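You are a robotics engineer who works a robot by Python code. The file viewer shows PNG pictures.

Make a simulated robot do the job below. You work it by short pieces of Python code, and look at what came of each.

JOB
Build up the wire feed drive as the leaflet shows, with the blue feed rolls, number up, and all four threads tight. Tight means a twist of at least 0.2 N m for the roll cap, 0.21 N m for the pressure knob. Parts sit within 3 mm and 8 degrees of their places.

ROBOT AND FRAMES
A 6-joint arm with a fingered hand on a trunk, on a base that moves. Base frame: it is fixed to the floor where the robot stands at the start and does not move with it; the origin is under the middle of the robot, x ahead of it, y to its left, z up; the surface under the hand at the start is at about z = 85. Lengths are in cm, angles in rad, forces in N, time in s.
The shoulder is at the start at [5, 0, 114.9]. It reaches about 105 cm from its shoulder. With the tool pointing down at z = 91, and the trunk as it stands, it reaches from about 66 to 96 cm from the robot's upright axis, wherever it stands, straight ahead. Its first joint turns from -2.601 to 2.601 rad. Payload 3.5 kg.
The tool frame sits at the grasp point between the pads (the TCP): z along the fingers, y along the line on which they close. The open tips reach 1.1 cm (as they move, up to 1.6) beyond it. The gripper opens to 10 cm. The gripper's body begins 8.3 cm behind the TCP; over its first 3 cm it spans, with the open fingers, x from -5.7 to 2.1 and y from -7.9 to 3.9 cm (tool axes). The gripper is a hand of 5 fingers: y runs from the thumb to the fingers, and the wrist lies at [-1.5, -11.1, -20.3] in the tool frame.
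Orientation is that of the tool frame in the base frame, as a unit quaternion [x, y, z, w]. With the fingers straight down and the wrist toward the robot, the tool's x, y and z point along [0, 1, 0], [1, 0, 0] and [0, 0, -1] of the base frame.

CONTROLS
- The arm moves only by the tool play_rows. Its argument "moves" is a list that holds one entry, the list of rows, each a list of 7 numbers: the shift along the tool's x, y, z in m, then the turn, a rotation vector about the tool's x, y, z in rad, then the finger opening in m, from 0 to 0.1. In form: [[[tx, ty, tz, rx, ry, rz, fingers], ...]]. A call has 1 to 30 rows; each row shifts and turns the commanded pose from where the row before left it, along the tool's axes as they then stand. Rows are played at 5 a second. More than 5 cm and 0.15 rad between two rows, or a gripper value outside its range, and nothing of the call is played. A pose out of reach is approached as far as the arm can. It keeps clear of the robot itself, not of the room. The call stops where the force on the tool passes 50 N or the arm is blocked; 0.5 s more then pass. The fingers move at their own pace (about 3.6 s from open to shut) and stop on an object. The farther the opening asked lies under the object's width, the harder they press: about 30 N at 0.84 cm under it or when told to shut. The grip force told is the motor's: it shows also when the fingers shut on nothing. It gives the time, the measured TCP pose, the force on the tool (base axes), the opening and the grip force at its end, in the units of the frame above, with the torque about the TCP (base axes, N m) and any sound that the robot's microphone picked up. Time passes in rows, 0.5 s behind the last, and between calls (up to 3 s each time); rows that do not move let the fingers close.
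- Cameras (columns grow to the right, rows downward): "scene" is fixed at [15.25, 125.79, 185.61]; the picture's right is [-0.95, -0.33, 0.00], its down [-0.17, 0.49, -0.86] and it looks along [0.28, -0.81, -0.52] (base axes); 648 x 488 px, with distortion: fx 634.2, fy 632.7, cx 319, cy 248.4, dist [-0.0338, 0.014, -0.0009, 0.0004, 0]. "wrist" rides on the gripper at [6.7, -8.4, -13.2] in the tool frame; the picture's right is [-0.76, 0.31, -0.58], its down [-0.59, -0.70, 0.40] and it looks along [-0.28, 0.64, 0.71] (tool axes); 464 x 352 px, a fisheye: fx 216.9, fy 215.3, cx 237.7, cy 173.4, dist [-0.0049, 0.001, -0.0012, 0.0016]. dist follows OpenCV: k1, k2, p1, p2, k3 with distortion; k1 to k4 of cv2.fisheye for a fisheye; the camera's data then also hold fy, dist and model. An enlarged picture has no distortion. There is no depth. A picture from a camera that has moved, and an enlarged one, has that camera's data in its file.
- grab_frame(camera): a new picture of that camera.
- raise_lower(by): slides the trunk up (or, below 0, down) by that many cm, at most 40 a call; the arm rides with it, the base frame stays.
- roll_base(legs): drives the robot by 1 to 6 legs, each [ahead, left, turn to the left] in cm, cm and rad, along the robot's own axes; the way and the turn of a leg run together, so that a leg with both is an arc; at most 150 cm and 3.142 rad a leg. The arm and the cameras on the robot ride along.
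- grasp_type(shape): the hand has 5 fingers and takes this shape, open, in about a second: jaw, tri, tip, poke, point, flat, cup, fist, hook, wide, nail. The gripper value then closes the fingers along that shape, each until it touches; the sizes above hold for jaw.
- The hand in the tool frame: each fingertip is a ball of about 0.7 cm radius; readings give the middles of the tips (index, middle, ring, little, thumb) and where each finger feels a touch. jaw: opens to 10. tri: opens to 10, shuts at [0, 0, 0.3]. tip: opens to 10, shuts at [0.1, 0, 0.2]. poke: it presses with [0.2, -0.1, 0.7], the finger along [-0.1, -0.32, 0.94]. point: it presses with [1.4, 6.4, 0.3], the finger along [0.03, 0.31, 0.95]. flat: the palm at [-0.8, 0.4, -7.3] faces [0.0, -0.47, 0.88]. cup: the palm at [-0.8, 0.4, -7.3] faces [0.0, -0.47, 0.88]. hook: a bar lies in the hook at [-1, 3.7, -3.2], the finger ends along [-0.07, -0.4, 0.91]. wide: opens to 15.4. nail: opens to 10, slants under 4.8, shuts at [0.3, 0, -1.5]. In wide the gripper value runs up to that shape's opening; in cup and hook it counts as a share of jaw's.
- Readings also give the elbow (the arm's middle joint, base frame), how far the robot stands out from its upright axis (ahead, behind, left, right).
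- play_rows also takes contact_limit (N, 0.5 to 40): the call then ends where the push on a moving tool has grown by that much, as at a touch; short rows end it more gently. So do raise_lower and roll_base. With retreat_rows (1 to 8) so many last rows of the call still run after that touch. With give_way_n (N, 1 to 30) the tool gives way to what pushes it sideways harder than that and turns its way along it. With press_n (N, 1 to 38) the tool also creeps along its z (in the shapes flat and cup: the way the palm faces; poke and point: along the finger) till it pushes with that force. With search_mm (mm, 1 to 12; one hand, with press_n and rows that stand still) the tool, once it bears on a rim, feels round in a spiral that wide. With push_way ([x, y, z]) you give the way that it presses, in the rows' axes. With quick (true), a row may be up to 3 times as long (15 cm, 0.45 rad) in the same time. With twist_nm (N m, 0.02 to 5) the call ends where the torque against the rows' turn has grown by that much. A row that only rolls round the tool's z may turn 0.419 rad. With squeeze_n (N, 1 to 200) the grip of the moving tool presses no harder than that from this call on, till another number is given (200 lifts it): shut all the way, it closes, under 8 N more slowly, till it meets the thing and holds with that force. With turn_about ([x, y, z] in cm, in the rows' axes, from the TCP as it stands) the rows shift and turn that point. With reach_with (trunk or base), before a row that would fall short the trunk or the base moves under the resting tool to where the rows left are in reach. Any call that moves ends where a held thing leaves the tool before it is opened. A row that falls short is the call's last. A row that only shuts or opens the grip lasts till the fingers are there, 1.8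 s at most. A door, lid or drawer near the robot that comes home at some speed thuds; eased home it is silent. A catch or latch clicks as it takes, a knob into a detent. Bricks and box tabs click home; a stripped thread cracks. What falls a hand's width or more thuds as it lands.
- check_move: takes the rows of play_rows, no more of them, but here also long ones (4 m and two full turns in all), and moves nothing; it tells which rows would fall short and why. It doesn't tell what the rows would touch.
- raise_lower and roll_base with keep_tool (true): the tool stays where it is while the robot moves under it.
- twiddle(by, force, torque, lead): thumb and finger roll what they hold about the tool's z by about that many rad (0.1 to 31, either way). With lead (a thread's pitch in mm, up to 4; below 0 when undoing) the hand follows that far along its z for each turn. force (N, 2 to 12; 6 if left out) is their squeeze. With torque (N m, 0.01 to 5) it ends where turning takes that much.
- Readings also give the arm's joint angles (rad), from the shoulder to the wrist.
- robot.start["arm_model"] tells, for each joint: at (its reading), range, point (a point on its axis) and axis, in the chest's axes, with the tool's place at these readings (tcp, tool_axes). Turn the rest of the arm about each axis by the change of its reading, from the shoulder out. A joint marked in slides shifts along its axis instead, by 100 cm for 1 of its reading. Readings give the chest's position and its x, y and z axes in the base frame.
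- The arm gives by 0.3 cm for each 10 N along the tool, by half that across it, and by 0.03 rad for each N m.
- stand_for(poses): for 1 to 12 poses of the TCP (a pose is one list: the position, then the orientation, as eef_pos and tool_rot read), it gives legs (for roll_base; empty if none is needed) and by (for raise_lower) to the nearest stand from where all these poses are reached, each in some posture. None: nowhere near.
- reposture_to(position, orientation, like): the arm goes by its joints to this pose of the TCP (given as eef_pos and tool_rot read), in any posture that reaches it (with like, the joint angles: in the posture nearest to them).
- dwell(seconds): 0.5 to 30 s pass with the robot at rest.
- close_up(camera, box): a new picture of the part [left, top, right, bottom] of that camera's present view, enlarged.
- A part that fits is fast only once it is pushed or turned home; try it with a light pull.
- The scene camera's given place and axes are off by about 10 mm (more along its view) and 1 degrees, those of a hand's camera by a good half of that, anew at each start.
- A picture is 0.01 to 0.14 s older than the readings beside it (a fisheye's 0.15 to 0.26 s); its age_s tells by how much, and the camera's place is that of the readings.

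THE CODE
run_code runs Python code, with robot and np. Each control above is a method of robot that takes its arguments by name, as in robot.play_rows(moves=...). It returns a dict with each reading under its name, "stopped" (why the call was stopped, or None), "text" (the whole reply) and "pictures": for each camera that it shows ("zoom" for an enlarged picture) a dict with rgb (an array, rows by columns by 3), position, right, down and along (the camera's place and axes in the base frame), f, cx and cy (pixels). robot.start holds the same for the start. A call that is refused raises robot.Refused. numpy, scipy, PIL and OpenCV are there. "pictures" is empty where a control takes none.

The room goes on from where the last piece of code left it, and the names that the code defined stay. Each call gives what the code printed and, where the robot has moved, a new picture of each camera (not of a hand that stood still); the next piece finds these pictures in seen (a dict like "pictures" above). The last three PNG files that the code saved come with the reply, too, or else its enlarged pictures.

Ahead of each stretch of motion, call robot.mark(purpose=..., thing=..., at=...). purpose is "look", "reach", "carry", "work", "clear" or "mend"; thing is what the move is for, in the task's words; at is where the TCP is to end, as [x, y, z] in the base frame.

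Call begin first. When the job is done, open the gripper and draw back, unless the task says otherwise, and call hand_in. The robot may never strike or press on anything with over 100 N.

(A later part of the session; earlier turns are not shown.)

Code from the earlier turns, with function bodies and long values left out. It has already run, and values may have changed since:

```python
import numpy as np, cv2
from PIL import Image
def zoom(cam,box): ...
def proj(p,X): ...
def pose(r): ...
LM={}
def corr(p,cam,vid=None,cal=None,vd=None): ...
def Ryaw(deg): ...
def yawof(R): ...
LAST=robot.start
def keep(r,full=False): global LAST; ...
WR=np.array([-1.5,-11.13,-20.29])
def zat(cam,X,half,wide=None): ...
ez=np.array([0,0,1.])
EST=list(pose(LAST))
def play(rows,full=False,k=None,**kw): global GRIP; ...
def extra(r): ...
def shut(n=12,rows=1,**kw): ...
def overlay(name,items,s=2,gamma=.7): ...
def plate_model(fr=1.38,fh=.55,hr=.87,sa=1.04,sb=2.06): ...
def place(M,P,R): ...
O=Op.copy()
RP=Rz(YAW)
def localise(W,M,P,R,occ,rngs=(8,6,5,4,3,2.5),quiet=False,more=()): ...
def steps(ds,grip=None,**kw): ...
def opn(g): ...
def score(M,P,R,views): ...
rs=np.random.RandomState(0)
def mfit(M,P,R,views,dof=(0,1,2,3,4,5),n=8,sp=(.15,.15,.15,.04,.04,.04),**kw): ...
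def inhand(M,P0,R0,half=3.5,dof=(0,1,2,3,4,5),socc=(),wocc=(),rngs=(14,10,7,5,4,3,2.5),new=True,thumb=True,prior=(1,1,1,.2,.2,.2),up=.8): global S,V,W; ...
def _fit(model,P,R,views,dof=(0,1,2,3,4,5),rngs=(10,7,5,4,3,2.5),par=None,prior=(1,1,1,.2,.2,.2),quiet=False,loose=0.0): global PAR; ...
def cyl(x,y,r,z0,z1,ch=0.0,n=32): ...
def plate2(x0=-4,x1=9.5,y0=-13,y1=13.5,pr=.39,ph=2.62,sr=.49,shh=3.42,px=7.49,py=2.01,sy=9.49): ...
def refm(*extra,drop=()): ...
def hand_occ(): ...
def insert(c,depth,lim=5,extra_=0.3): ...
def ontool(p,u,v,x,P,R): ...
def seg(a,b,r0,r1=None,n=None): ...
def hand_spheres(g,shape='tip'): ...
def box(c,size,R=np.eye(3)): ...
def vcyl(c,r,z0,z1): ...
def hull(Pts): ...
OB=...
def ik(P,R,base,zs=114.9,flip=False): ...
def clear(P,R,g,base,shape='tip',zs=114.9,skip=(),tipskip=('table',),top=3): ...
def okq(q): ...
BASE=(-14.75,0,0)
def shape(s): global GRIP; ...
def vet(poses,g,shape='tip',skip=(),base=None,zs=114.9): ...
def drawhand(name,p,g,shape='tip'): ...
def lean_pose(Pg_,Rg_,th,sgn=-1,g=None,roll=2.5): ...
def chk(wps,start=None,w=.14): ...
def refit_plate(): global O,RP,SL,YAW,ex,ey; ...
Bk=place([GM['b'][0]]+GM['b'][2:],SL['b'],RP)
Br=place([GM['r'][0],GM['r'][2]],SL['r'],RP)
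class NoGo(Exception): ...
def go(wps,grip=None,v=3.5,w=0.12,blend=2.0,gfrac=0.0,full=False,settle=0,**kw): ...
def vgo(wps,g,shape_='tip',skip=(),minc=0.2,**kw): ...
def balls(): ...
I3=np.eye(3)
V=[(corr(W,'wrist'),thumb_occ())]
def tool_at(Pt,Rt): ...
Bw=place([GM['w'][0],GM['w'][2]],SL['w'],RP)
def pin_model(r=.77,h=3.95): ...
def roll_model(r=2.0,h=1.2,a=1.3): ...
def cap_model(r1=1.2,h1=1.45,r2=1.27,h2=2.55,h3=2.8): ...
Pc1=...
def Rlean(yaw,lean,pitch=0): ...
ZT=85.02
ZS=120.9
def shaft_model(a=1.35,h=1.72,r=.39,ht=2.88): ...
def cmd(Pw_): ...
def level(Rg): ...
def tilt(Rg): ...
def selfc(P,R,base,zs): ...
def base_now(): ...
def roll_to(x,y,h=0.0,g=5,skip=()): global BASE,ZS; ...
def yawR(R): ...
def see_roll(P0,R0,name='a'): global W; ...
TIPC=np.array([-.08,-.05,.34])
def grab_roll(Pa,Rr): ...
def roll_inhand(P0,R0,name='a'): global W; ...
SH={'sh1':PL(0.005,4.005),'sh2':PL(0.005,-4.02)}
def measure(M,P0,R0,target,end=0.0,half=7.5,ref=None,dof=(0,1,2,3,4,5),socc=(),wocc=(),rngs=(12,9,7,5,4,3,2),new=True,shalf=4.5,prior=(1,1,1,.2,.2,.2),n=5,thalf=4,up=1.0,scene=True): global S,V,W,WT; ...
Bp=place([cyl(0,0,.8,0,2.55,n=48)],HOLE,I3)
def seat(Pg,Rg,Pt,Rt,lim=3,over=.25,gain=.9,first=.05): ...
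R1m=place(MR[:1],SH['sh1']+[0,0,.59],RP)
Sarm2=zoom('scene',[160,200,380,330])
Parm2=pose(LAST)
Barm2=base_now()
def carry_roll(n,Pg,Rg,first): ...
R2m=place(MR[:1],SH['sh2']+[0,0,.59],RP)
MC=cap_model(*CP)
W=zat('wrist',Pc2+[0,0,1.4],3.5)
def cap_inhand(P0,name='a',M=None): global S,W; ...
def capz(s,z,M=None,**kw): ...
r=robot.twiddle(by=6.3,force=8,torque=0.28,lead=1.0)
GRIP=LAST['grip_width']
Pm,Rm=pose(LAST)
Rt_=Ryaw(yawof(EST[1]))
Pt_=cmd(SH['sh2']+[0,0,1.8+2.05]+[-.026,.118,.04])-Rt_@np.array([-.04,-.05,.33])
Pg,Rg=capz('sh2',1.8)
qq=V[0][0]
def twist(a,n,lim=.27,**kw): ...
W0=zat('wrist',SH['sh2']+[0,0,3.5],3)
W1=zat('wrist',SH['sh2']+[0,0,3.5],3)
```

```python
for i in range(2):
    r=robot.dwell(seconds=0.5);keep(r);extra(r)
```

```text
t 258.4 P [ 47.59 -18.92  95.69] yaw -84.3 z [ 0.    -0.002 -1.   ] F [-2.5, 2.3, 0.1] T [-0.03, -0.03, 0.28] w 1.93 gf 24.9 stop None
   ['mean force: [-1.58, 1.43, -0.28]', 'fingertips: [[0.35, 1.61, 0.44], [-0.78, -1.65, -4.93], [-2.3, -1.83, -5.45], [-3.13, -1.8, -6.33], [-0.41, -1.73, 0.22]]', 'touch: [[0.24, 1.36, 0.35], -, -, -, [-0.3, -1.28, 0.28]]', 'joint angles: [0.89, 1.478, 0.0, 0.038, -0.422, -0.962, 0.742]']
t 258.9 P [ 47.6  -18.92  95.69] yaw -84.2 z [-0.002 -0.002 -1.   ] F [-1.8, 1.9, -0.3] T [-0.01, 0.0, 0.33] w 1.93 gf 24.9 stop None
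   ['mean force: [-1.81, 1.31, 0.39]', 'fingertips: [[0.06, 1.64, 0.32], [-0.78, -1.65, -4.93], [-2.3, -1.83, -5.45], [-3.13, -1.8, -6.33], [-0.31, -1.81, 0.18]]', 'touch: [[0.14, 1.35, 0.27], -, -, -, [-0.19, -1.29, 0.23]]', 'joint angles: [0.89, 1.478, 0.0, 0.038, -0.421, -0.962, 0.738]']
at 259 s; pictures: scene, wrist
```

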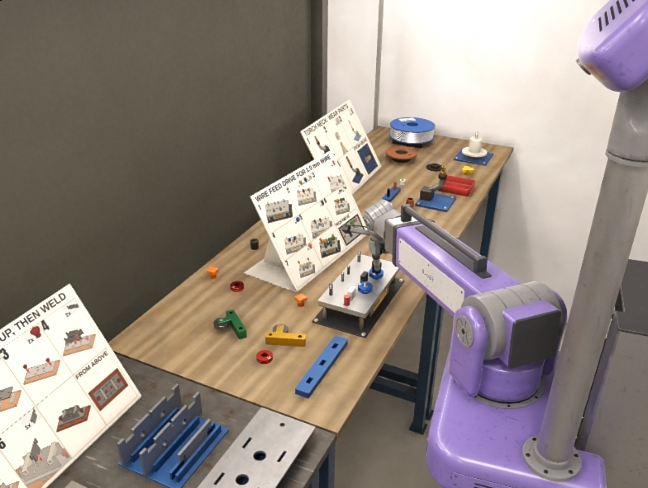

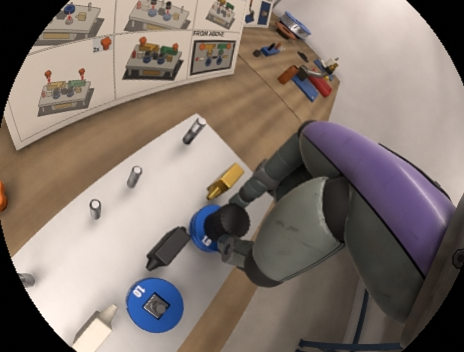

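```python
robot.mark(purpose='clear',thing='roll cap',at=[float(x) for x in EST[0]+[0,0,6]])
opn(4.5)
OB['capB']=vcyl(SH['sh2'],1.35,O[2]+1.8,O[2]+4.6)
C2m=place(MC,SH['sh2']+[0,0,1.79],RP);REF=refm(Bk,Br,Bw,Bp,R1m,R2m,C2m,drop=(0,1,2,3))
S1=zat('scene',[84,-25,92],22)
S2=zat('scene',Pc1+[0,0,1.4],4.5)
Wl=zat('wrist',[66,-35,97],20)
overlay('a.png',[(S1,[])]);overlay('b.png',[(corr(S2,'scene'),[(MC,Pc1,I3,[])])],gamma=.5);overlay('c.png',[(Wl,[])],s=3,gamma=1)
print(Pc1,LM)
```

```text
t 260.7 P [ 47.56 -18.94  95.74] yaw -84.8 z [-0.002 -0.002 -1.   ] F [0.2, -0.9, -1.6] T [0.0, -0.04, 0.02] w 4.93 gf 0.1 stop None
   meas-cmd [-0.079  0.085 -0.105]
[ 90.8   -32.901  85.133] {'blue1t': array([96.861,  0.444, 86.237]), 'blue2t': array([85.64 , -2.923, 86.239]), 'bolt1': array([59.39 , -2.149, 85.881]), 'bolt2': array([45.929, -0.488, 85.88 ]), 'bolt3': array([ 42.423, -28.681,  85.881]), 'cap2t': array([73.449, -0.628, 87.721]), 'f0i': array([ 49.998, -44.339, 121.318]), 'f0t': array([ 38.79 , -44.989, 120.94 ]), 'gbolt': array([81.96 ,  8.276, 87.647]), 'gh1': array([80.972,  4.455, 87.419]), 'hole': array([51.605, -3.711, 91.538]), 'knob2t': array([65.878, -8.071, 87.851]), 'lBL': array([ 68.965, -13.314,  85.6  ]), 'lBR': array([ 58.822, -54.013,  85.477]), 'lTL': array([ 83.453, -16.835, 111.59 ]), 'pint': array([78.932, -9.183, 88.992]), 'pv1': array([ 55.894, -13.992,  94.176]), 'pv2': array([ 55.41 , -17.999,  94.178]), 's1a': array([51.862, -5.943, 91.537]), 's1b': array([50.826, -5.8  , 91.54 ]), 's1c': array([50.573, -7.863, 91.541]), 's1d': array([51.62 , -7.995, 91.538]), 's2a': array([ 50.836, -14.397,  91.537]), 's2b': array([ 49.778, -14.253,  91.538]), 's2c': array([ 49.535, -16.318,  91.541]), 's2d': array([ 50.578, -16.449,  91.538]), 's3a': array([ 49.786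, -22.852,  91.539]), 's3b': array([ 48.704, -22.715,  91.538]), 's3c': array([ 48.487, -24.791,  91.54 ]), 's3d': array([ 49.523, -24.849,  91.54 ]), 'sh1': array([ 48.692, -11.113,  94.409]), 'sh2': array([ 47.701, -19.086,  94.404]), 'st1': array([56.786, -6.583, 94.983]), 'st2': array([ 54.473, -25.431,  94.98 ]), 'gh2': array([75.635,  9.718, 87.418]), 'red2t': array([66.317, 16.249, 86.238]), 'ybolt': array([66.339,  5.826, 87.646]), 'yh1': array([67.474,  9.659, 87.417]), 'yh2': array([60.197,  7.898, 87.416]), 'f2i': array([ 50.405, -16.359, 106.88 ]), 'f2m': array([ 50.157, -18.123, 106.914]), 'f2t': array([ 45.609, -16.666, 106.965]), 'knob1t': array([ 95.16 , -12.86 ,  87.851]), 'red1t': array([ 86.129, -10.037,  86.235]), 'f3i': array([54.444, 14.542, 92.536]), 'f3m': array([54.197, 12.765, 92.6  ]), 'f3t': array([49.71 , 14.226, 92.664]), 'rA': array([53.503, 22.904, 89.375]), 'rB': array([52.326, 23.007, 89.377]), 'rC': array([51.985, 20.322, 89.379]), 'rD': array([53.157, 20.187, 89.377]), 'wA': array([52.662, 15.984, 89.375]), 'wB': array([51.431, 16.105, 89.376]), 'wC': array([51.119, 13.38 , 89.378]), 'wD': array([52.327, 13.227, 89.378]), 'kA': array([51.799,  9.003, 89.375]), 'kB': array([50.595,  9.089, 89.377]), 'kC': array([50.258,  6.423, 89.378]), 'kD': array([51.477,  6.275, 89.377]), 'rsa': array([52.487, 15.467, 86.834]), 'rsb': array([51.457, 15.596, 86.834]), 'rsc': array([51.198, 13.571, 86.834]), 'rsd': array([52.254, 13.426, 86.834]), 'f2i_h': array([ 50.393, -16.366, 106.845]), 'f2m_h': array([ 50.151, -18.14 , 106.916]), 'f3i_h': array([54.41 , 14.531, 92.562]), 'f3m_h': array([54.165, 12.759, 92.622])}
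at 261 s; pictures: scene, wrist, a.png, b.png, c.png
```

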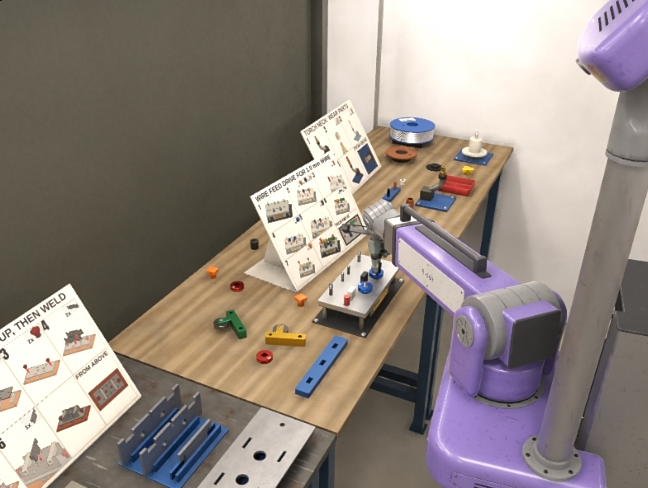

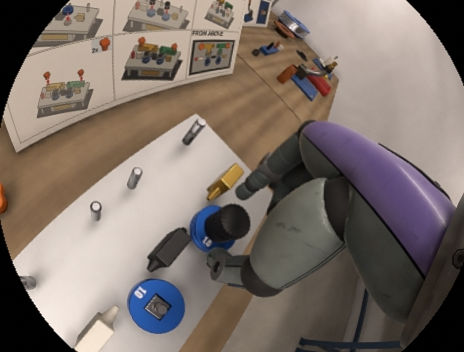

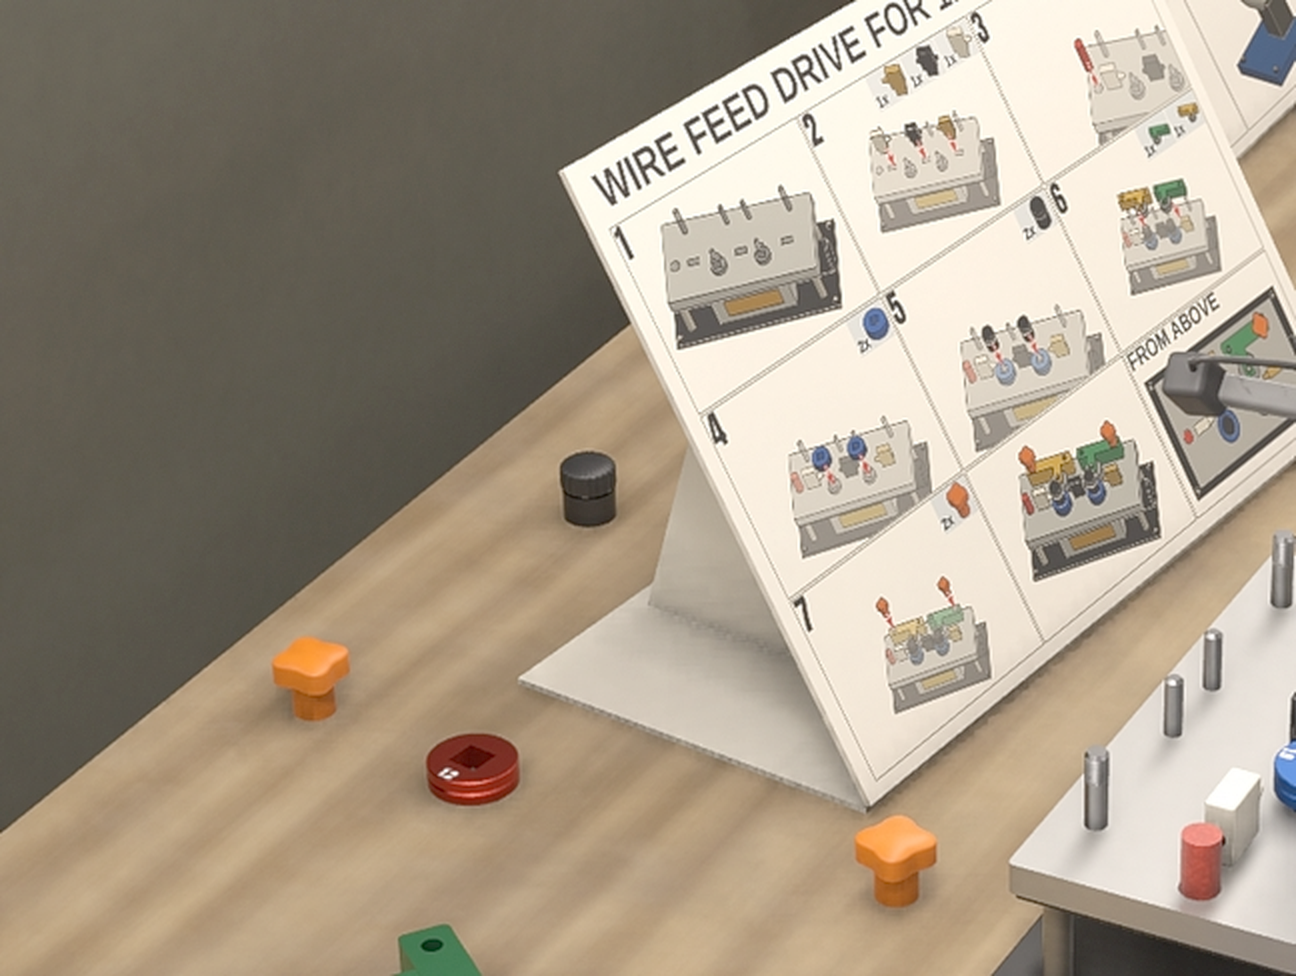

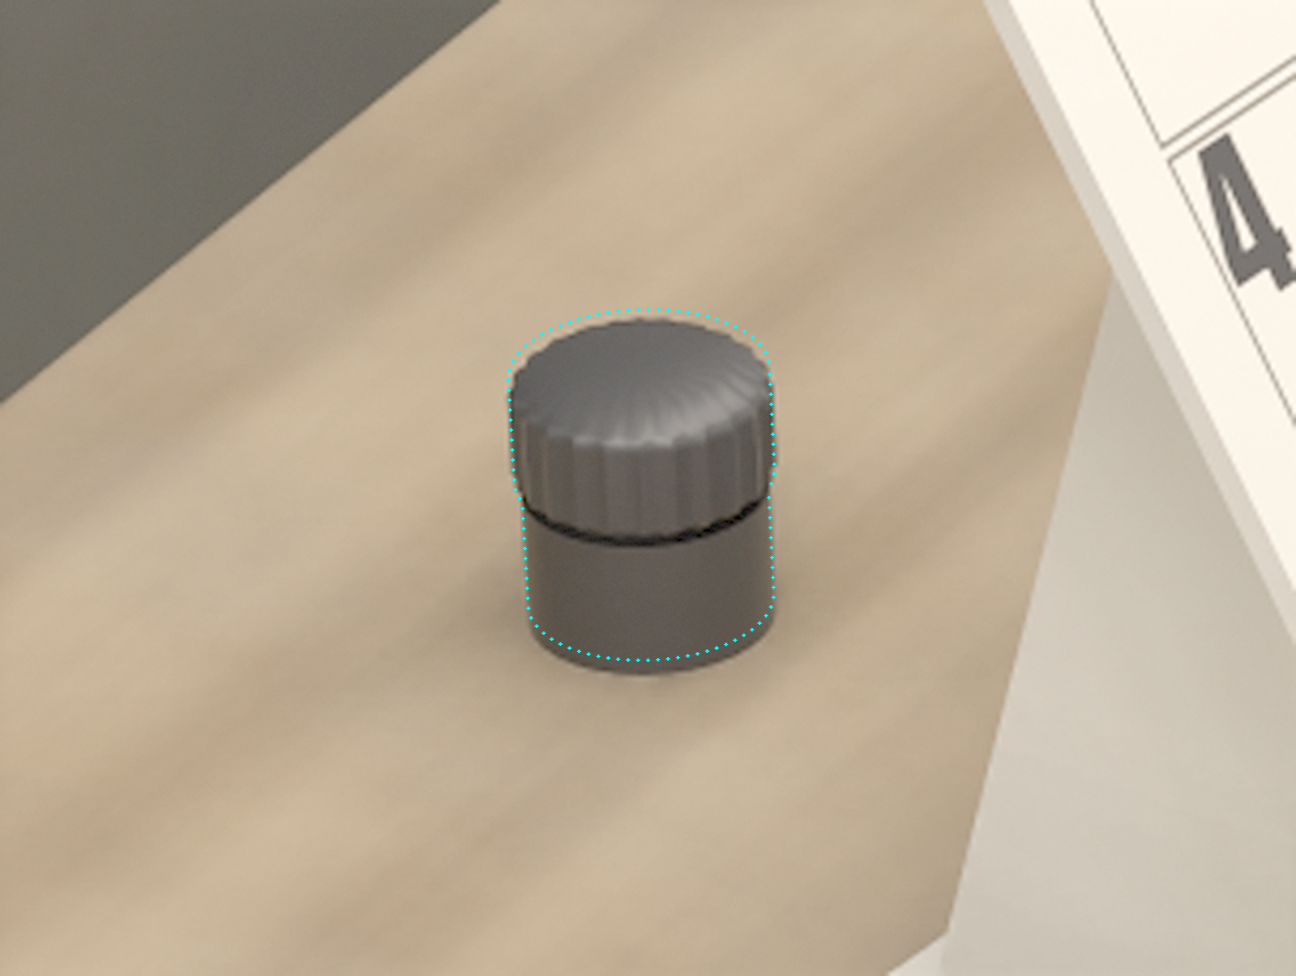

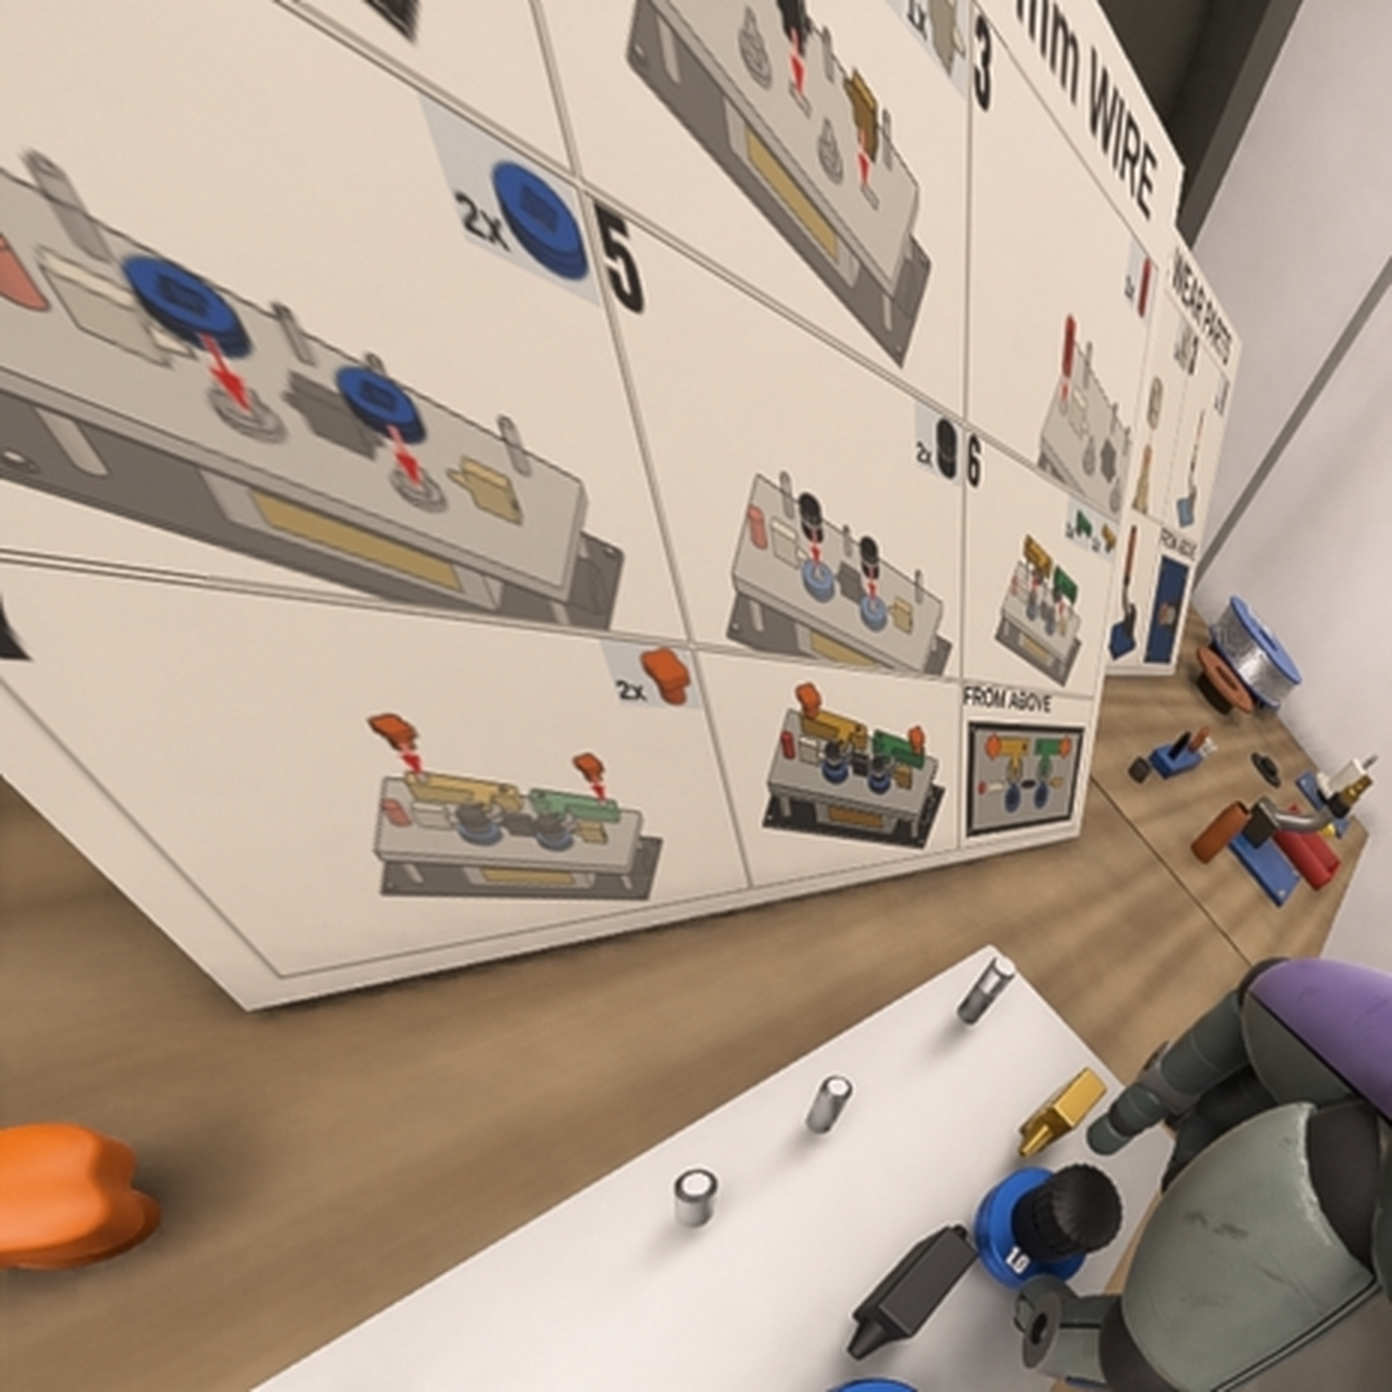

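```python
Pc1,_=mfit(MC,np.array([90.7,-32.7,ZT]),I3,[(corr(S2,'scene'),[])],dof=(0,1),prior=(1,1,.05,1,1,.05),sp=(.2,.2,.02,0,0,.02),n=4,rngs=(14,10,7,5,3,2));print(Pc1)
print(Parm2,Barm2)
def armframe(P,R,base,zs):
    q,sh=ik(P,R,base,zs);w=np.array(P)+R@WR;d=(w-sh)/np.linalg.norm(w-sh);s_=np.cross(ez,d);s_/=np.linalg.norm(s_);return w,np.array([d,s_,np.cross(d,s_)]).T,sh
overlay('a.png',[(Sarm2,[])],gamma=.8)
Pm,Rm=pose(LAST);w,A,sh=armframe(Pm,Rm,BASE,ZS)
Sa3=zat('scene',w-A[:,0]*8,16);overlay('b.png',[(Sa3,[])],gamma=.8);Parm3=(Pm,Rm);Barm3=(BASE,ZS)
```

```text
score 0.68
[ 90.747 -32.8    85.02 ]
(array([96.77,  0.18, 88.18]), array([[ 0.445,  0.896,  0.   ],
       [ 0.896, -0.445, -0.004],
       [-0.004,  0.002, -1.   ]])) ((7.37, 31.75, 0.013), 120.83)
at 261 s; pictures: a.png, b.png
```

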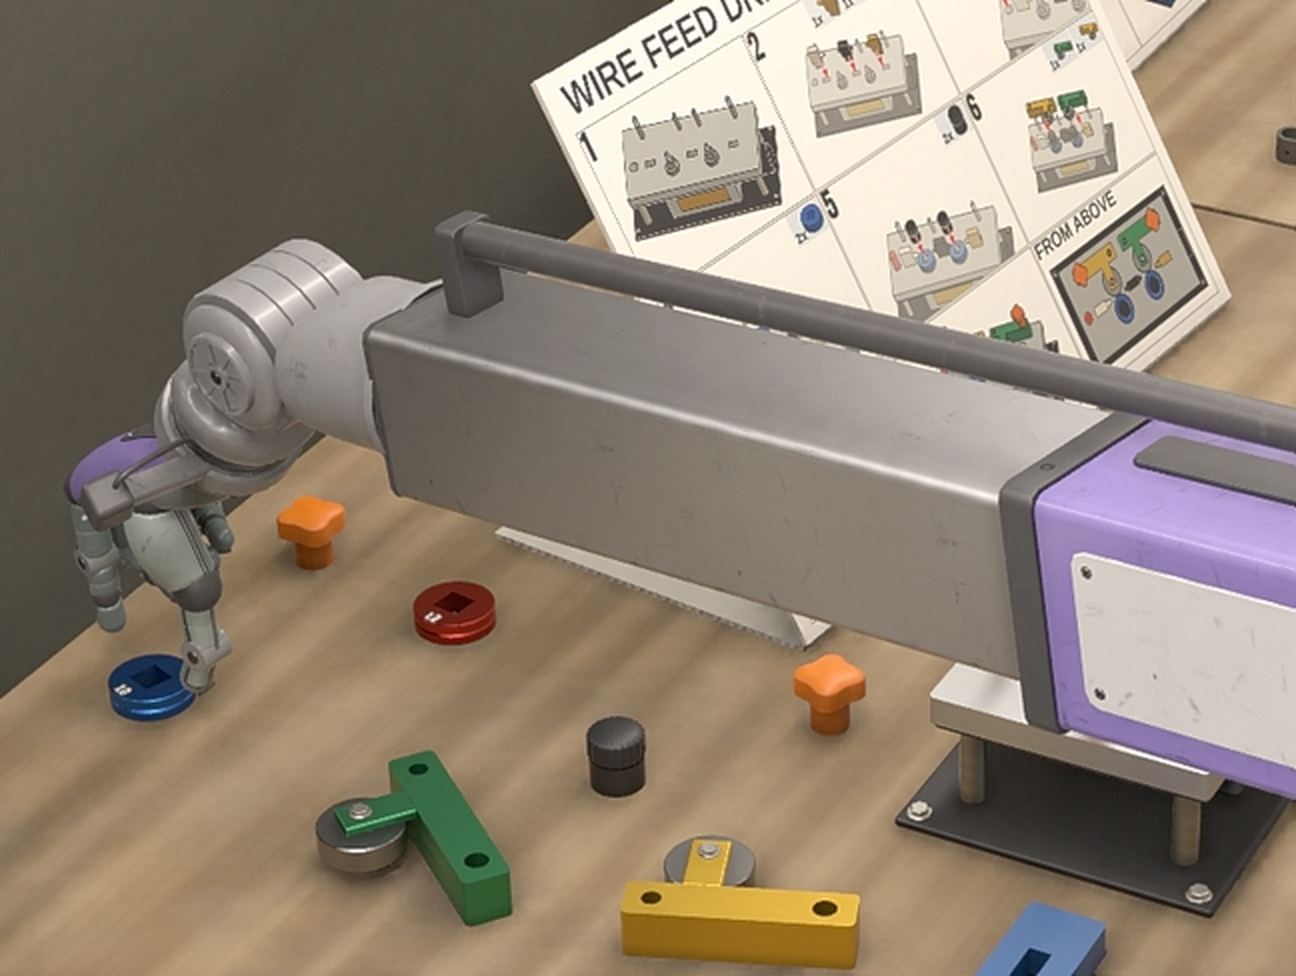

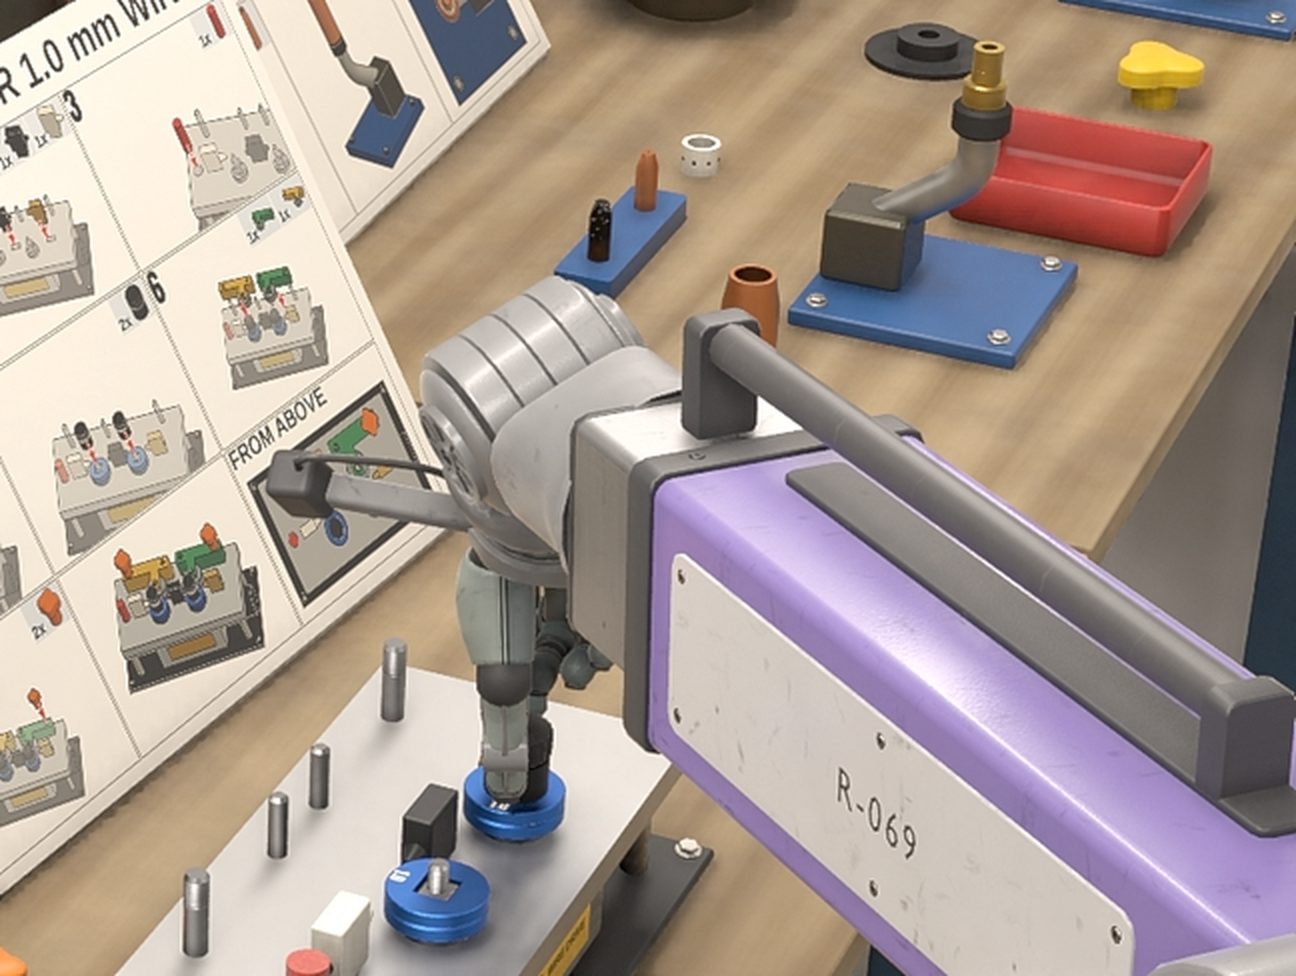

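```python
def lines(name,q,segs,s=2,gamma=.8):
    im=np.array(Image.fromarray(q['rgb']).resize((q['rgb'].shape[1]*s,q['rgb'].shape[0]*s),Image.LANCZOS));im=(255*(im/255.)**gamma).astype(np.uint8)
    for X in segs:
        p=((proj(q,np.array(X,float))+.5)*s-.5);cv2.polylines(im,[np.round(p*16).astype(np.int32)],False,(0,255,255),1,cv2.LINE_AA,4)
    Image.fromarray(im).save(name)
def tube(w,A,x0,x1,a,b):
    c=[(a,b),(-a,b),(-a,-b),(a,-b),(a,b)];f=lambda x,y,z:w+A@[x,y,z]
    return [[f(x,*k) for k in c] for x in(x0,x1)]+[[f(x0,*k),f(x1,*k)] for k in c[:4]]
for n,q,Pp,Bb in (('a',Sarm2,Parm2,Barm2),('b',Sa3,Parm3,Barm3)):
    w,A,sh=armframe(*Pp,*Bb);qq=corr(q,'scene')
    ring=lambda c,r:[c+r*(np.cos(t)*qq['right']+np.sin(t)*qq['down']) for t in np.linspace(0,6.29,40)]
    lines(n+'.png',qq,tube(w,A,-9.5,-39,4.5,4.5)+tube(sh,A,38,10,5.6,5.9)+[ring(w,4.6),ring(w,.2)]+[ring(Pp[0]+Pp[1]@np.array(c[:3]),c[3]) for c in hand_spheres(3)['cam'][:2]])
```

```text
at 261 s; pictures: a.png, b.png
```

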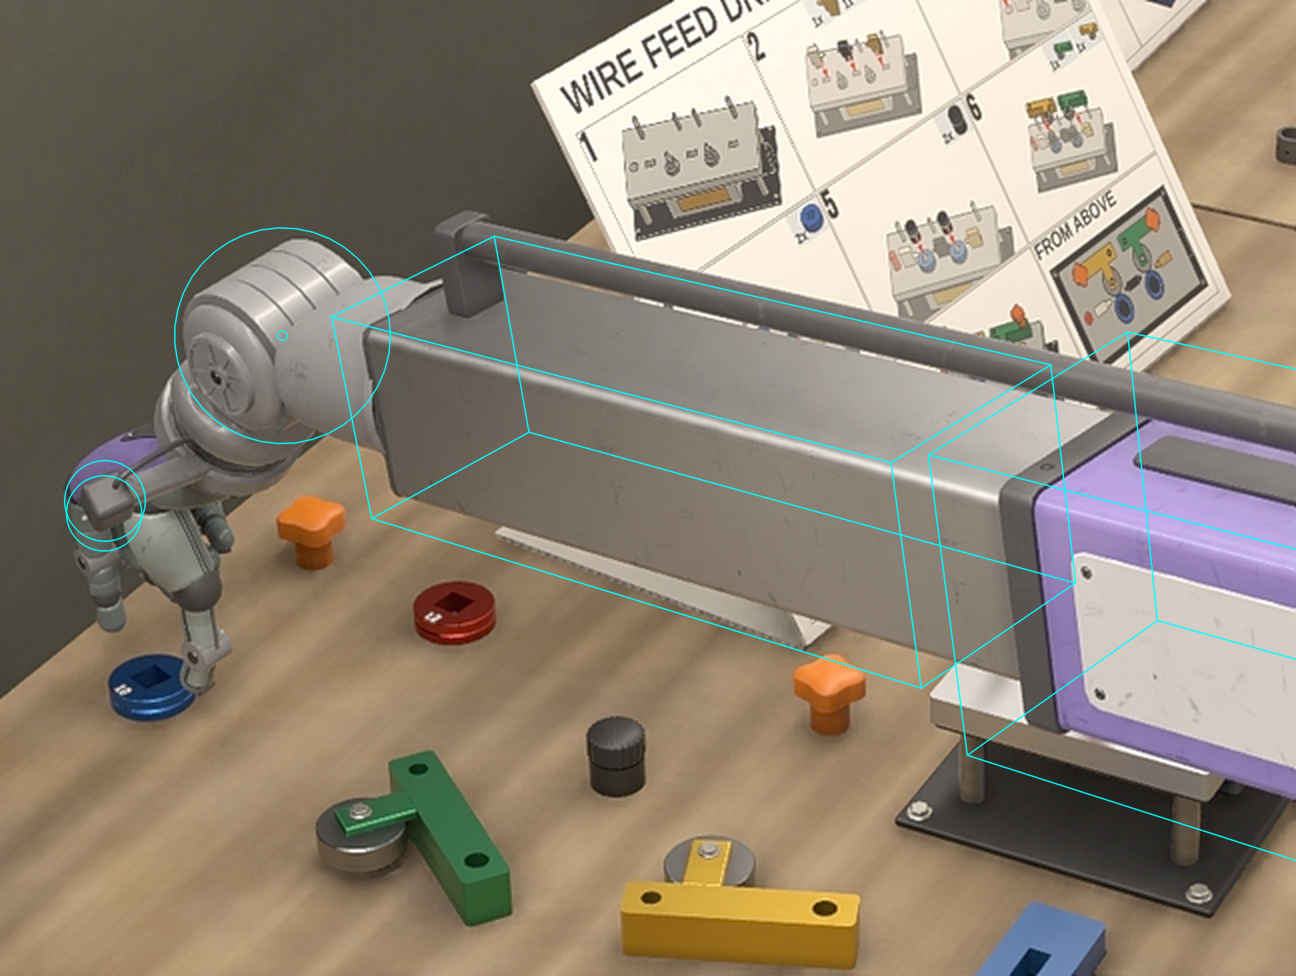

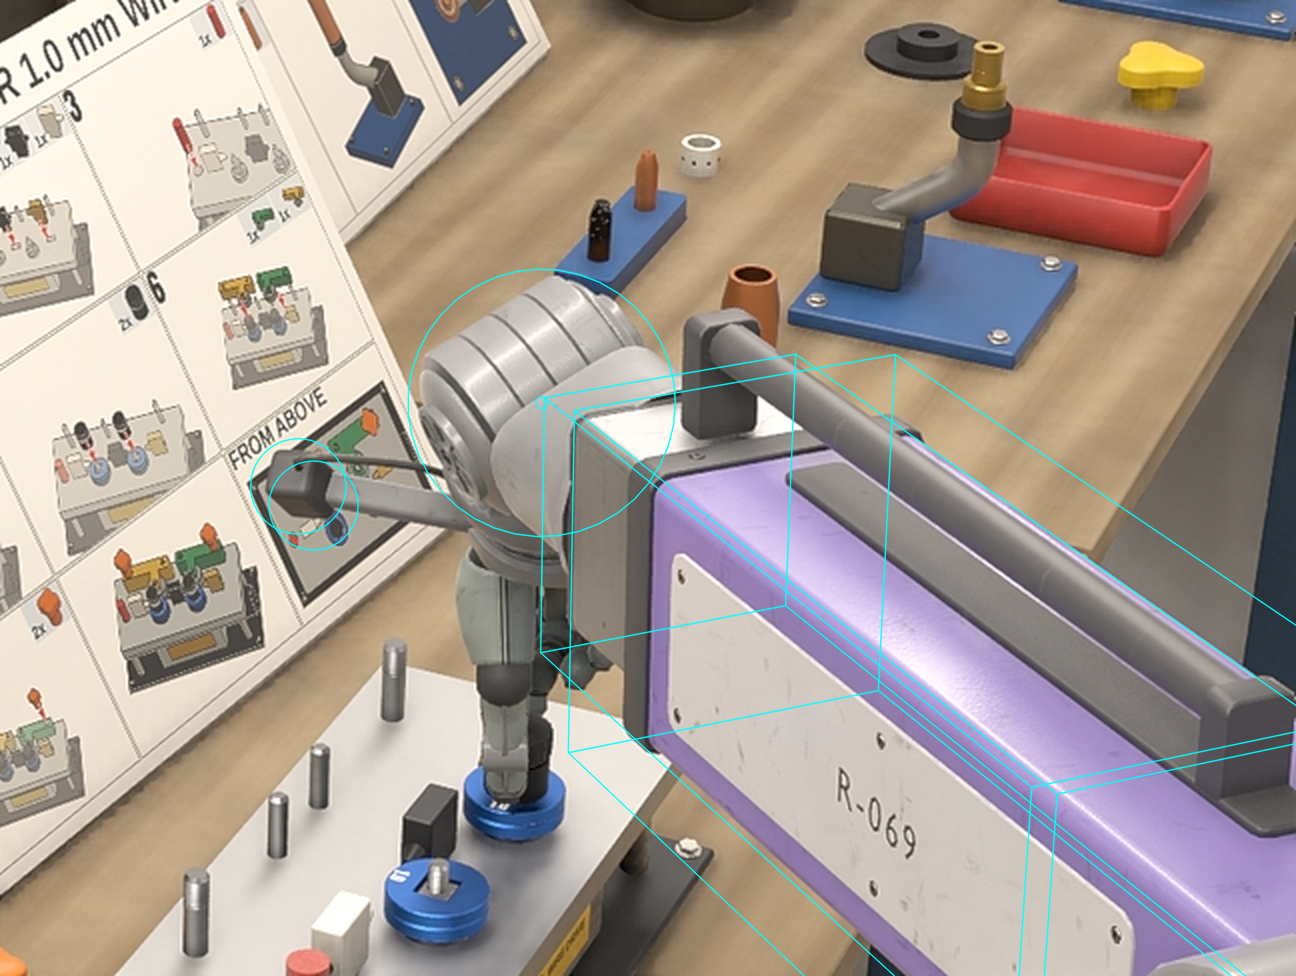

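```python
from scipy.optimize import minimize
_HS={}
def spheres(P,R,g,base,shape='tip',zs=114.9):
    k=(round(g,1),shape)
    if k not in _HS:
        S_=hand_spheres(g,shape);_HS[k]=(np.vstack([np.array(l) for l in S_.values()]),sum([[n]*len(l) for n,l in S_.items()],[]))
    H,names=_HS[k];w,A,sh=armframe(P,R,base,zs);L=np.linalg.norm(w-sh)
    l=[[-x,0,0,r] for x,r in((3,3.3),(5,3.4),(7,3.7),(9,3.9))]
    l+=[[-x,a*2.2,b*2.2,2.1] for x in np.arange(11.5,L-35,1.5) for a in(-1,0,1) for b in(-1,0,1) if a or b]
    l+=[[x-L,a*2.9,b*2.9,2.8] for x in np.arange(33.5,0,-2.5) for a in(-1,0,1) for b in(-1,1)]
    l=np.array(l)
    return np.vstack([np.c_[H[:,:3]@R.T+P,H[:,3]],np.c_[l[:,:3]@A.T+w,l[:,3]]]),np.array(names+['arm']*len(l))
def clear(P,R,g,base,shape='tip',zs=114.9,skip=(),tipskip=('table',),top=3,nd=1):
    A,names=spheres(P,R,g,base,shape,zs);out=[]
    for n,f in OB.items():
        if n in skip: continue
        dd=f(A[:,:3])-A[:,3]
        if n in tipskip: dd=np.where(np.char.endswith(names,'tip'),99,dd)
        i=dd.argmin();out.append((round(float(dd[i]),nd),n,str(names[i])))
    return sorted(out)[:top]
near=('table','wall','leaflet','lbase','fin','knob1t','red1t','plate','st1','pin');sk=[k for k in OB if k not in near]
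def ev(x,b,zs,pit=None):
    R=Rlean(x[0],x[1],pit if pit is not None else x[2]);P=Pc1+[0,0,2.1]-R@TIPC
    c=clear(P,R,4.5,b,'tip',zs,skip=sk,nd=4,top=4);q=ik(P,R,b,zs)[0]
    return c,q,P,R
for b in [(7.3,31.8,0),(10,25,0),(10,18,0),(9,10,0),(12,15,0),(14.5,10,0)]:
  for zs in (120.7,110):
    for pit in (0,-8,8):
        def f(x):
            c,q,_,_=ev(x,b,zs,pit);return -c[0][0]+200*max(0,q[2]-.322)
        s=minimize(f,[-33,52],method='Nelder-Mead',options=dict(maxfev=70,initial_simplex=[[-33,52],[-26,52],[-33,56]]))
        c,q,P,R=ev(s.x,b,zs,pit);print(b,zs,pit,s.x.round(1),[(round(a,1),n,m) for a,n,m in c[:3]],q.round(2),(P+R@WR).round(1))
```

```text
(7.3, 31.8, 0) 120.7 0 [ 9.9 74.6] [(-2.5, 'table', 'cam'), (-2.5, 'leaflet', 'wrist'), (-1.2, 'lbase', 'cam')] [ 0.63  1.25  0.36 -2.41 -0.15  1.03] [ 76.5 -15.5  94. ]
(7.3, 31.8, 0) 120.7 -8 [ 1.4 73.1] [(-2.5, 'leaflet', 'arm'), (-2.5, 'table', 'cam'), (-1.2, 'lbase', 'cam')] [ 0.63  1.25  0.36 -2.42 -0.15  1.08] [ 76.5 -15.5  94. ]
(7.3, 31.8, 0) 120.7 8 [21.6 77.1] [(-2.9, 'table', 'cam'), (-2.9, 'leaflet', 'wrist'), (-1.1, 'lbase', 'cam')] [ 0.65  1.24  0.36 -2.94 -0.14  1.49] [ 75.5 -16.2  93.4]
(7.3, 31.8, 0) 110 0 [18.7 83.1] [(-3.0, 'leaflet', 'wrist'), (-2.9, 'table', 'cam'), (-2.0, 'st1', 'arm')] [ 0.67  1.33  0.33  2.64 -0.16  2.13] [ 73.7 -17.1  91. ]
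(7.3, 31.8, 0) 110 -8 [ 5.9 75.4] [(-3.1, 'table', 'cam'), (-3.1, 'leaflet', 'wrist'), (-1.3, 'st1', 'arm')] [ 0.65  1.36  0.33 -2.78 -0.03  1.4 ] [ 75.1 -16.4  93.3]
(7.3, 31.8, 0) 110 8 [26.5 83.2] [(-3.0, 'leaflet', 'wrist'), (-3.0, 'table', 'cam'), (-2.0, 'st1', 'arm')] [ 0.67  1.34  0.33  2.64 -0.15  2.12] [ 73.8 -17.1  91.1]
(10, 25, 0) 120.7 0 [-4.1 65.3] [(0.1, 'leaflet', 'wrist'), (0.1, 'lbase', 'cam'), (0.3, 'table', 'cam')] [ 0.53  1.27  0.32 -1.41 -0.4   0.24] [ 81.  -13.9  97. ]
(10, 25, 0) 120.7 -8 [-13.2  63.4] [(0.2, 'leaflet', 'wrist'), (0.2, 'table', 'cam'), (0.2, 'lbase', 'cam')] [ 0.53  1.27  0.32 -1.45 -0.41  0.36] [ 81.  -13.8  96.9]
(10, 25, 0) 120.7 8 [ 4.9 66.7] [(0.1, 'leaflet', 'wrist'), (0.1, 'lbase', 'cam'), (0.3, 'table', 'cam')] [ 0.53  1.27  0.32 -1.37 -0.39  0.14] [ 81.  -13.9  97.1]
(10, 25, 0) 110 0 [-15.   58.8] [(1.5, 'red1t', 'cam'), (1.6, 'leaflet', 'arm'), (1.9, 'table', 'index')] [ 0.51  1.43  0.32 -1.03 -0.64 -0.01] [ 84.4 -13.6  99. ]
(10, 25, 0) 110 -8 [-25.   55.5] [(1.6, 'leaflet', 'arm'), (1.6, 'red1t', 'cam'), (1.8, 'table', 'thumb')] [ 0.51  1.43  0.32 -1.06 -0.65  0.12] [ 84.4 -13.6  99. ]
(10, 25, 0) 110 8 [-5.4 61.1] [(1.6, 'table', 'index'), (1.6, 'leaflet', 'arm'), (1.7, 'red1t', 'cam')] [ 0.51  1.43  0.32 -1.01 -0.64 -0.12] [ 84.4 -13.6  99. ]
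(10, 18, 0) 120.7 0 [-18.5  58.6] [(1.5, 'leaflet', 'arm'), (1.5, 'red1t', 'cam'), (1.9, 'table', 'index')] [ 0.42  1.3   0.32 -1.23 -0.72  0.28] [ 85.6 -13.3  99.1]
(10, 18, 0) 120.7 -8 [-28.3  55.8] [(1.6, 'leaflet', 'arm'), (1.6, 'red1t', 'cam'), (1.8, 'table', 'thumb')] [ 0.42  1.3   0.32 -1.26 -0.73  0.41] [ 85.6 -13.2  98.9]
(10, 18, 0) 120.7 8 [ 7.5 31.8] [(-3.0, 'leaflet', 'arm'), (-2.8, 'fin', 'wrist'), (2.0, 'table', 'index')] [ 0.56  1.39  0.32 -0.08 -0.66 -0.8 ] [ 81.4 -23.6 106.5]
(10, 18, 0) 110 0 [-26.8  54.6] [(1.9, 'table', 'index'), (1.9, 'leaflet', 'arm'), (2.1, 'wall', 'palm')] [ 0.41  1.45  0.32 -1.05 -0.91  0.17] [ 88.1 -13.5 100.2]
(10, 18, 0) 110 -8 [-37.5  50.3] [(1.9, 'table', 'thumb'), (1.9, 'leaflet', 'arm'), (2.0, 'knob1t', 'cam')] [ 0.41  1.45  0.32 -1.07 -0.92  0.32] [ 88.1 -13.6 100.3]
(10, 18, 0) 110 8 [-16.7  55.7] [(1.7, 'table', 'index'), (1.7, 'leaflet', 'arm'), (2.1, 'wall', 'palm')] [ 0.41  1.45  0.32 -1.   -0.9   0.04] [ 88.  -13.8 100.7]
(9, 10, 0) 120.7 0 [-24.5  59.5] [(1.7, 'leaflet', 'arm'), (1.7, 'red1t', 'cam'), (1.8, 'table', 'index')] [ 0.3   1.29  0.32 -1.25 -0.93  0.38] [ 87.7 -12.7  98.8]
(9, 10, 0) 120.7 -8 [-34.1  56.9] [(1.8, 'table', 'thumb'), (1.8, 'leaflet', 'arm'), (2.1, 'red1t', 'cam')] [ 0.3   1.29  0.32 -1.28 -0.94  0.5 ] [ 87.7 -12.6  98.6]
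(9, 10, 0) 120.7 8 [-15.   60.9] [(1.6, 'table', 'index'), (1.6, 'leaflet', 'arm'), (1.6, 'red1t', 'cam')] [ 0.3   1.3   0.32 -1.22 -0.92  0.28] [ 87.7 -12.8  99.1]
(9, 10, 0) 110 0 [-27.6  59.6] [(1.8, 'table', 'index'), (1.8, 'leaflet', 'arm'), (1.8, 'knob1t', 'cam')] [ 0.29  1.43  0.31 -1.17 -1.03  0.26] [ 88.8 -12.5  98.8]
(9, 10, 0) 110 -8 [-35.   57.3] [(1.7, 'knob1t', 'cam'), (1.7, 'leaflet', 'arm'), (1.7, 'table', 'cam')] [ 0.29  1.42  0.3  -1.2  -1.    0.35] [ 88.1 -12.5  98.5]
(9, 10, 0) 110 8 [-20.9  59.1] [(1.6, 'table', 'index'), (1.6, 'leaflet', 'arm'), (1.6, 'wall', 'palm')] [ 0.29  1.44  0.32 -1.11 -1.06  0.17] [ 89.6 -13.   99.6]
(12, 15, 0) 120.7 0 [-27.7  55.3] [(1.9, 'table', 'index'), (1.9, 'leaflet', 'arm'), (1.9, 'wall', 'palm')] [ 0.38  1.31  0.32 -1.17 -0.89  0.36] [ 88.5 -13.3 100. ]
(12, 15, 0) 120.7 -8 [-36.8  51.9] [(1.9, 'table', 'thumb'), (1.9, 'leaflet', 'arm'), (1.9, 'knob1t', 'cam')] [ 0.38  1.31  0.31 -1.2  -0.89  0.49] [ 88.1 -13.3  99.9]
(12, 15, 0) 120.7 8 [-20.3  55.3] [(1.7, 'table', 'index'), (1.7, 'leaflet', 'arm'), (1.7, 'wall', 'palm')] [ 0.38  1.32  0.32 -1.1  -0.91  0.24] [ 89.1 -13.8 100.8]
(12, 15, 0) 110 0 [-27.9  55. ] [(1.9, 'table', 'index'), (1.9, 'leaflet', 'arm'), (1.9, 'wall', 'palm')] [ 0.38  1.44  0.3  -1.08 -0.95  0.21] [ 88.5 -13.4 100.1]
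(12, 15, 0) 110 -8 [-37.   51.6] [(1.9, 'table', 'thumb'), (1.9, 'leaflet', 'arm'), (1.9, 'knob1t', 'cam')] [ 0.38  1.44  0.29 -1.1  -0.94  0.33] [ 88.1 -13.3 100. ]
(12, 15, 0) 110 8 [-20.9  54.9] [(1.7, 'leaflet', 'arm'), (1.7, 'table', 'index'), (1.7, 'wall', 'palm')] [ 0.38  1.45  0.3  -1.01 -0.99  0.1 ] [ 89.3 -13.9 100.9]
(14.5, 10, 0) 120.7 0 [-27.8  57.7] [(1.9, 'table', 'index'), (1.9, 'leaflet', 'arm'), (1.9, 'wall', 'palm')] [ 0.32  1.29  0.28 -1.23 -0.95  0.41] [ 88.7 -12.9  99.3]
(14.5, 10, 0) 120.7 -8 [-35.4  55.1] [(1.8, 'table', 'thumb'), (1.8, 'knob1t', 'cam'), (1.8, 'leaflet', 'arm')] [ 0.32  1.28  0.27 -1.26 -0.92  0.52] [ 88.  -12.8  99.1]
(14.5, 10, 0) 120.7 8 [-21.   57.7] [(1.6, 'table', 'index'), (1.6, 'wall', 'palm'), (1.6, 'leaflet', 'arm')] [ 0.32  1.3   0.29 -1.16 -0.98  0.31] [ 89.6 -13.3 100.1]
(14.5, 10, 0) 110 0 [-27.8  58.2] [(1.9, 'table', 'index'), (1.9, 'leaflet', 'arm'), (1.9, 'wall', 'palm')] [ 0.32  1.42  0.26 -1.15 -1.    0.25] [ 88.8 -12.8  99.2]
(14.5, 10, 0) 110 -8 [-35.2  55.7] [(1.8, 'table', 'thumb'), (1.8, 'leaflet', 'arm'), (1.8, 'knob1t', 'cam')] [ 0.32  1.42  0.25 -1.18 -0.97  0.35] [ 88.  -12.7  98.9]
(14.5, 10, 0) 110 8 [-21.   57.8] [(1.6, 'table', 'index'), (1.6, 'wall', 'palm'), (1.6, 'leaflet', 'arm')] [ 0.32  1.44  0.27 -1.08 -1.04  0.16] [ 89.6 -13.3 100. ]
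at 261 s; pictures: none, as the robot has not moved
```

```python
q=corr(zoom('scene',[300,250,620,488]),'scene')
cir=lambda c,r,z:[[c[0]+r*np.cos(t),c[1]+r*np.sin(t),z] for t in np.linspace(-1.8,1.2,50)]
lines('a.png',q,[cir((12,14),31,0),cir((12,14),31,30),[[42.2,33.4,85],[30.5,-61.6,85]],[[46,27.9,15],[35.5,-57.2,15]]],gamma=.6)
# outlines of the obstacle models
def surf(f,c,h,n=60000):
    X=np.array(c)+(rs.rand(n,3)*2-1)*h;d=f(X);return X[abs(d)<.08]
q=corr(S1,'scene');im=np.array(Image.fromarray(q['rgb']).resize((1296,976),Image.LANCZOS))
for n,col in (('leaflet',(0,255,255)),('fin',(255,0,0)),('lbase',(0,0,255)),('wall',(0,255,0))):
    X=surf(OB[n],[85,-25,99],[20,20,14.5],400000)
    if n=='wall': X=X[X[:,2]<86]
    if n=='leaflet': X=X[(X-LM['lBL'])@[-.242,-.970,0]<1.5]
    for u,v in (proj(q,X)+.5)*2-.5: cv2.circle(im,(int(u),int(v)),1,col,-1)
    D=(X-LM['lBL'])@np.array([[-.242,-.970,0],[.970,-.242,0],[0,0,1]]).T;print(n,D.min(0),D.max(0))
Image.fromarray(im).save('b.png')
```

```text
leaflet [-0.103 -0.004  0.247] [ 1.491 15.241 26.005]
fin [ 8.064 -0.132 -0.679] [31.224 18.128 21.471]
lbase [ 0.001 -0.138 -0.929] [31.241 19.3   -0.27 ]
wall [-15.928  30.63   -1.082] [22.18  35.399  0.37 ]
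at 261 s; pictures: a.png, b.png
```

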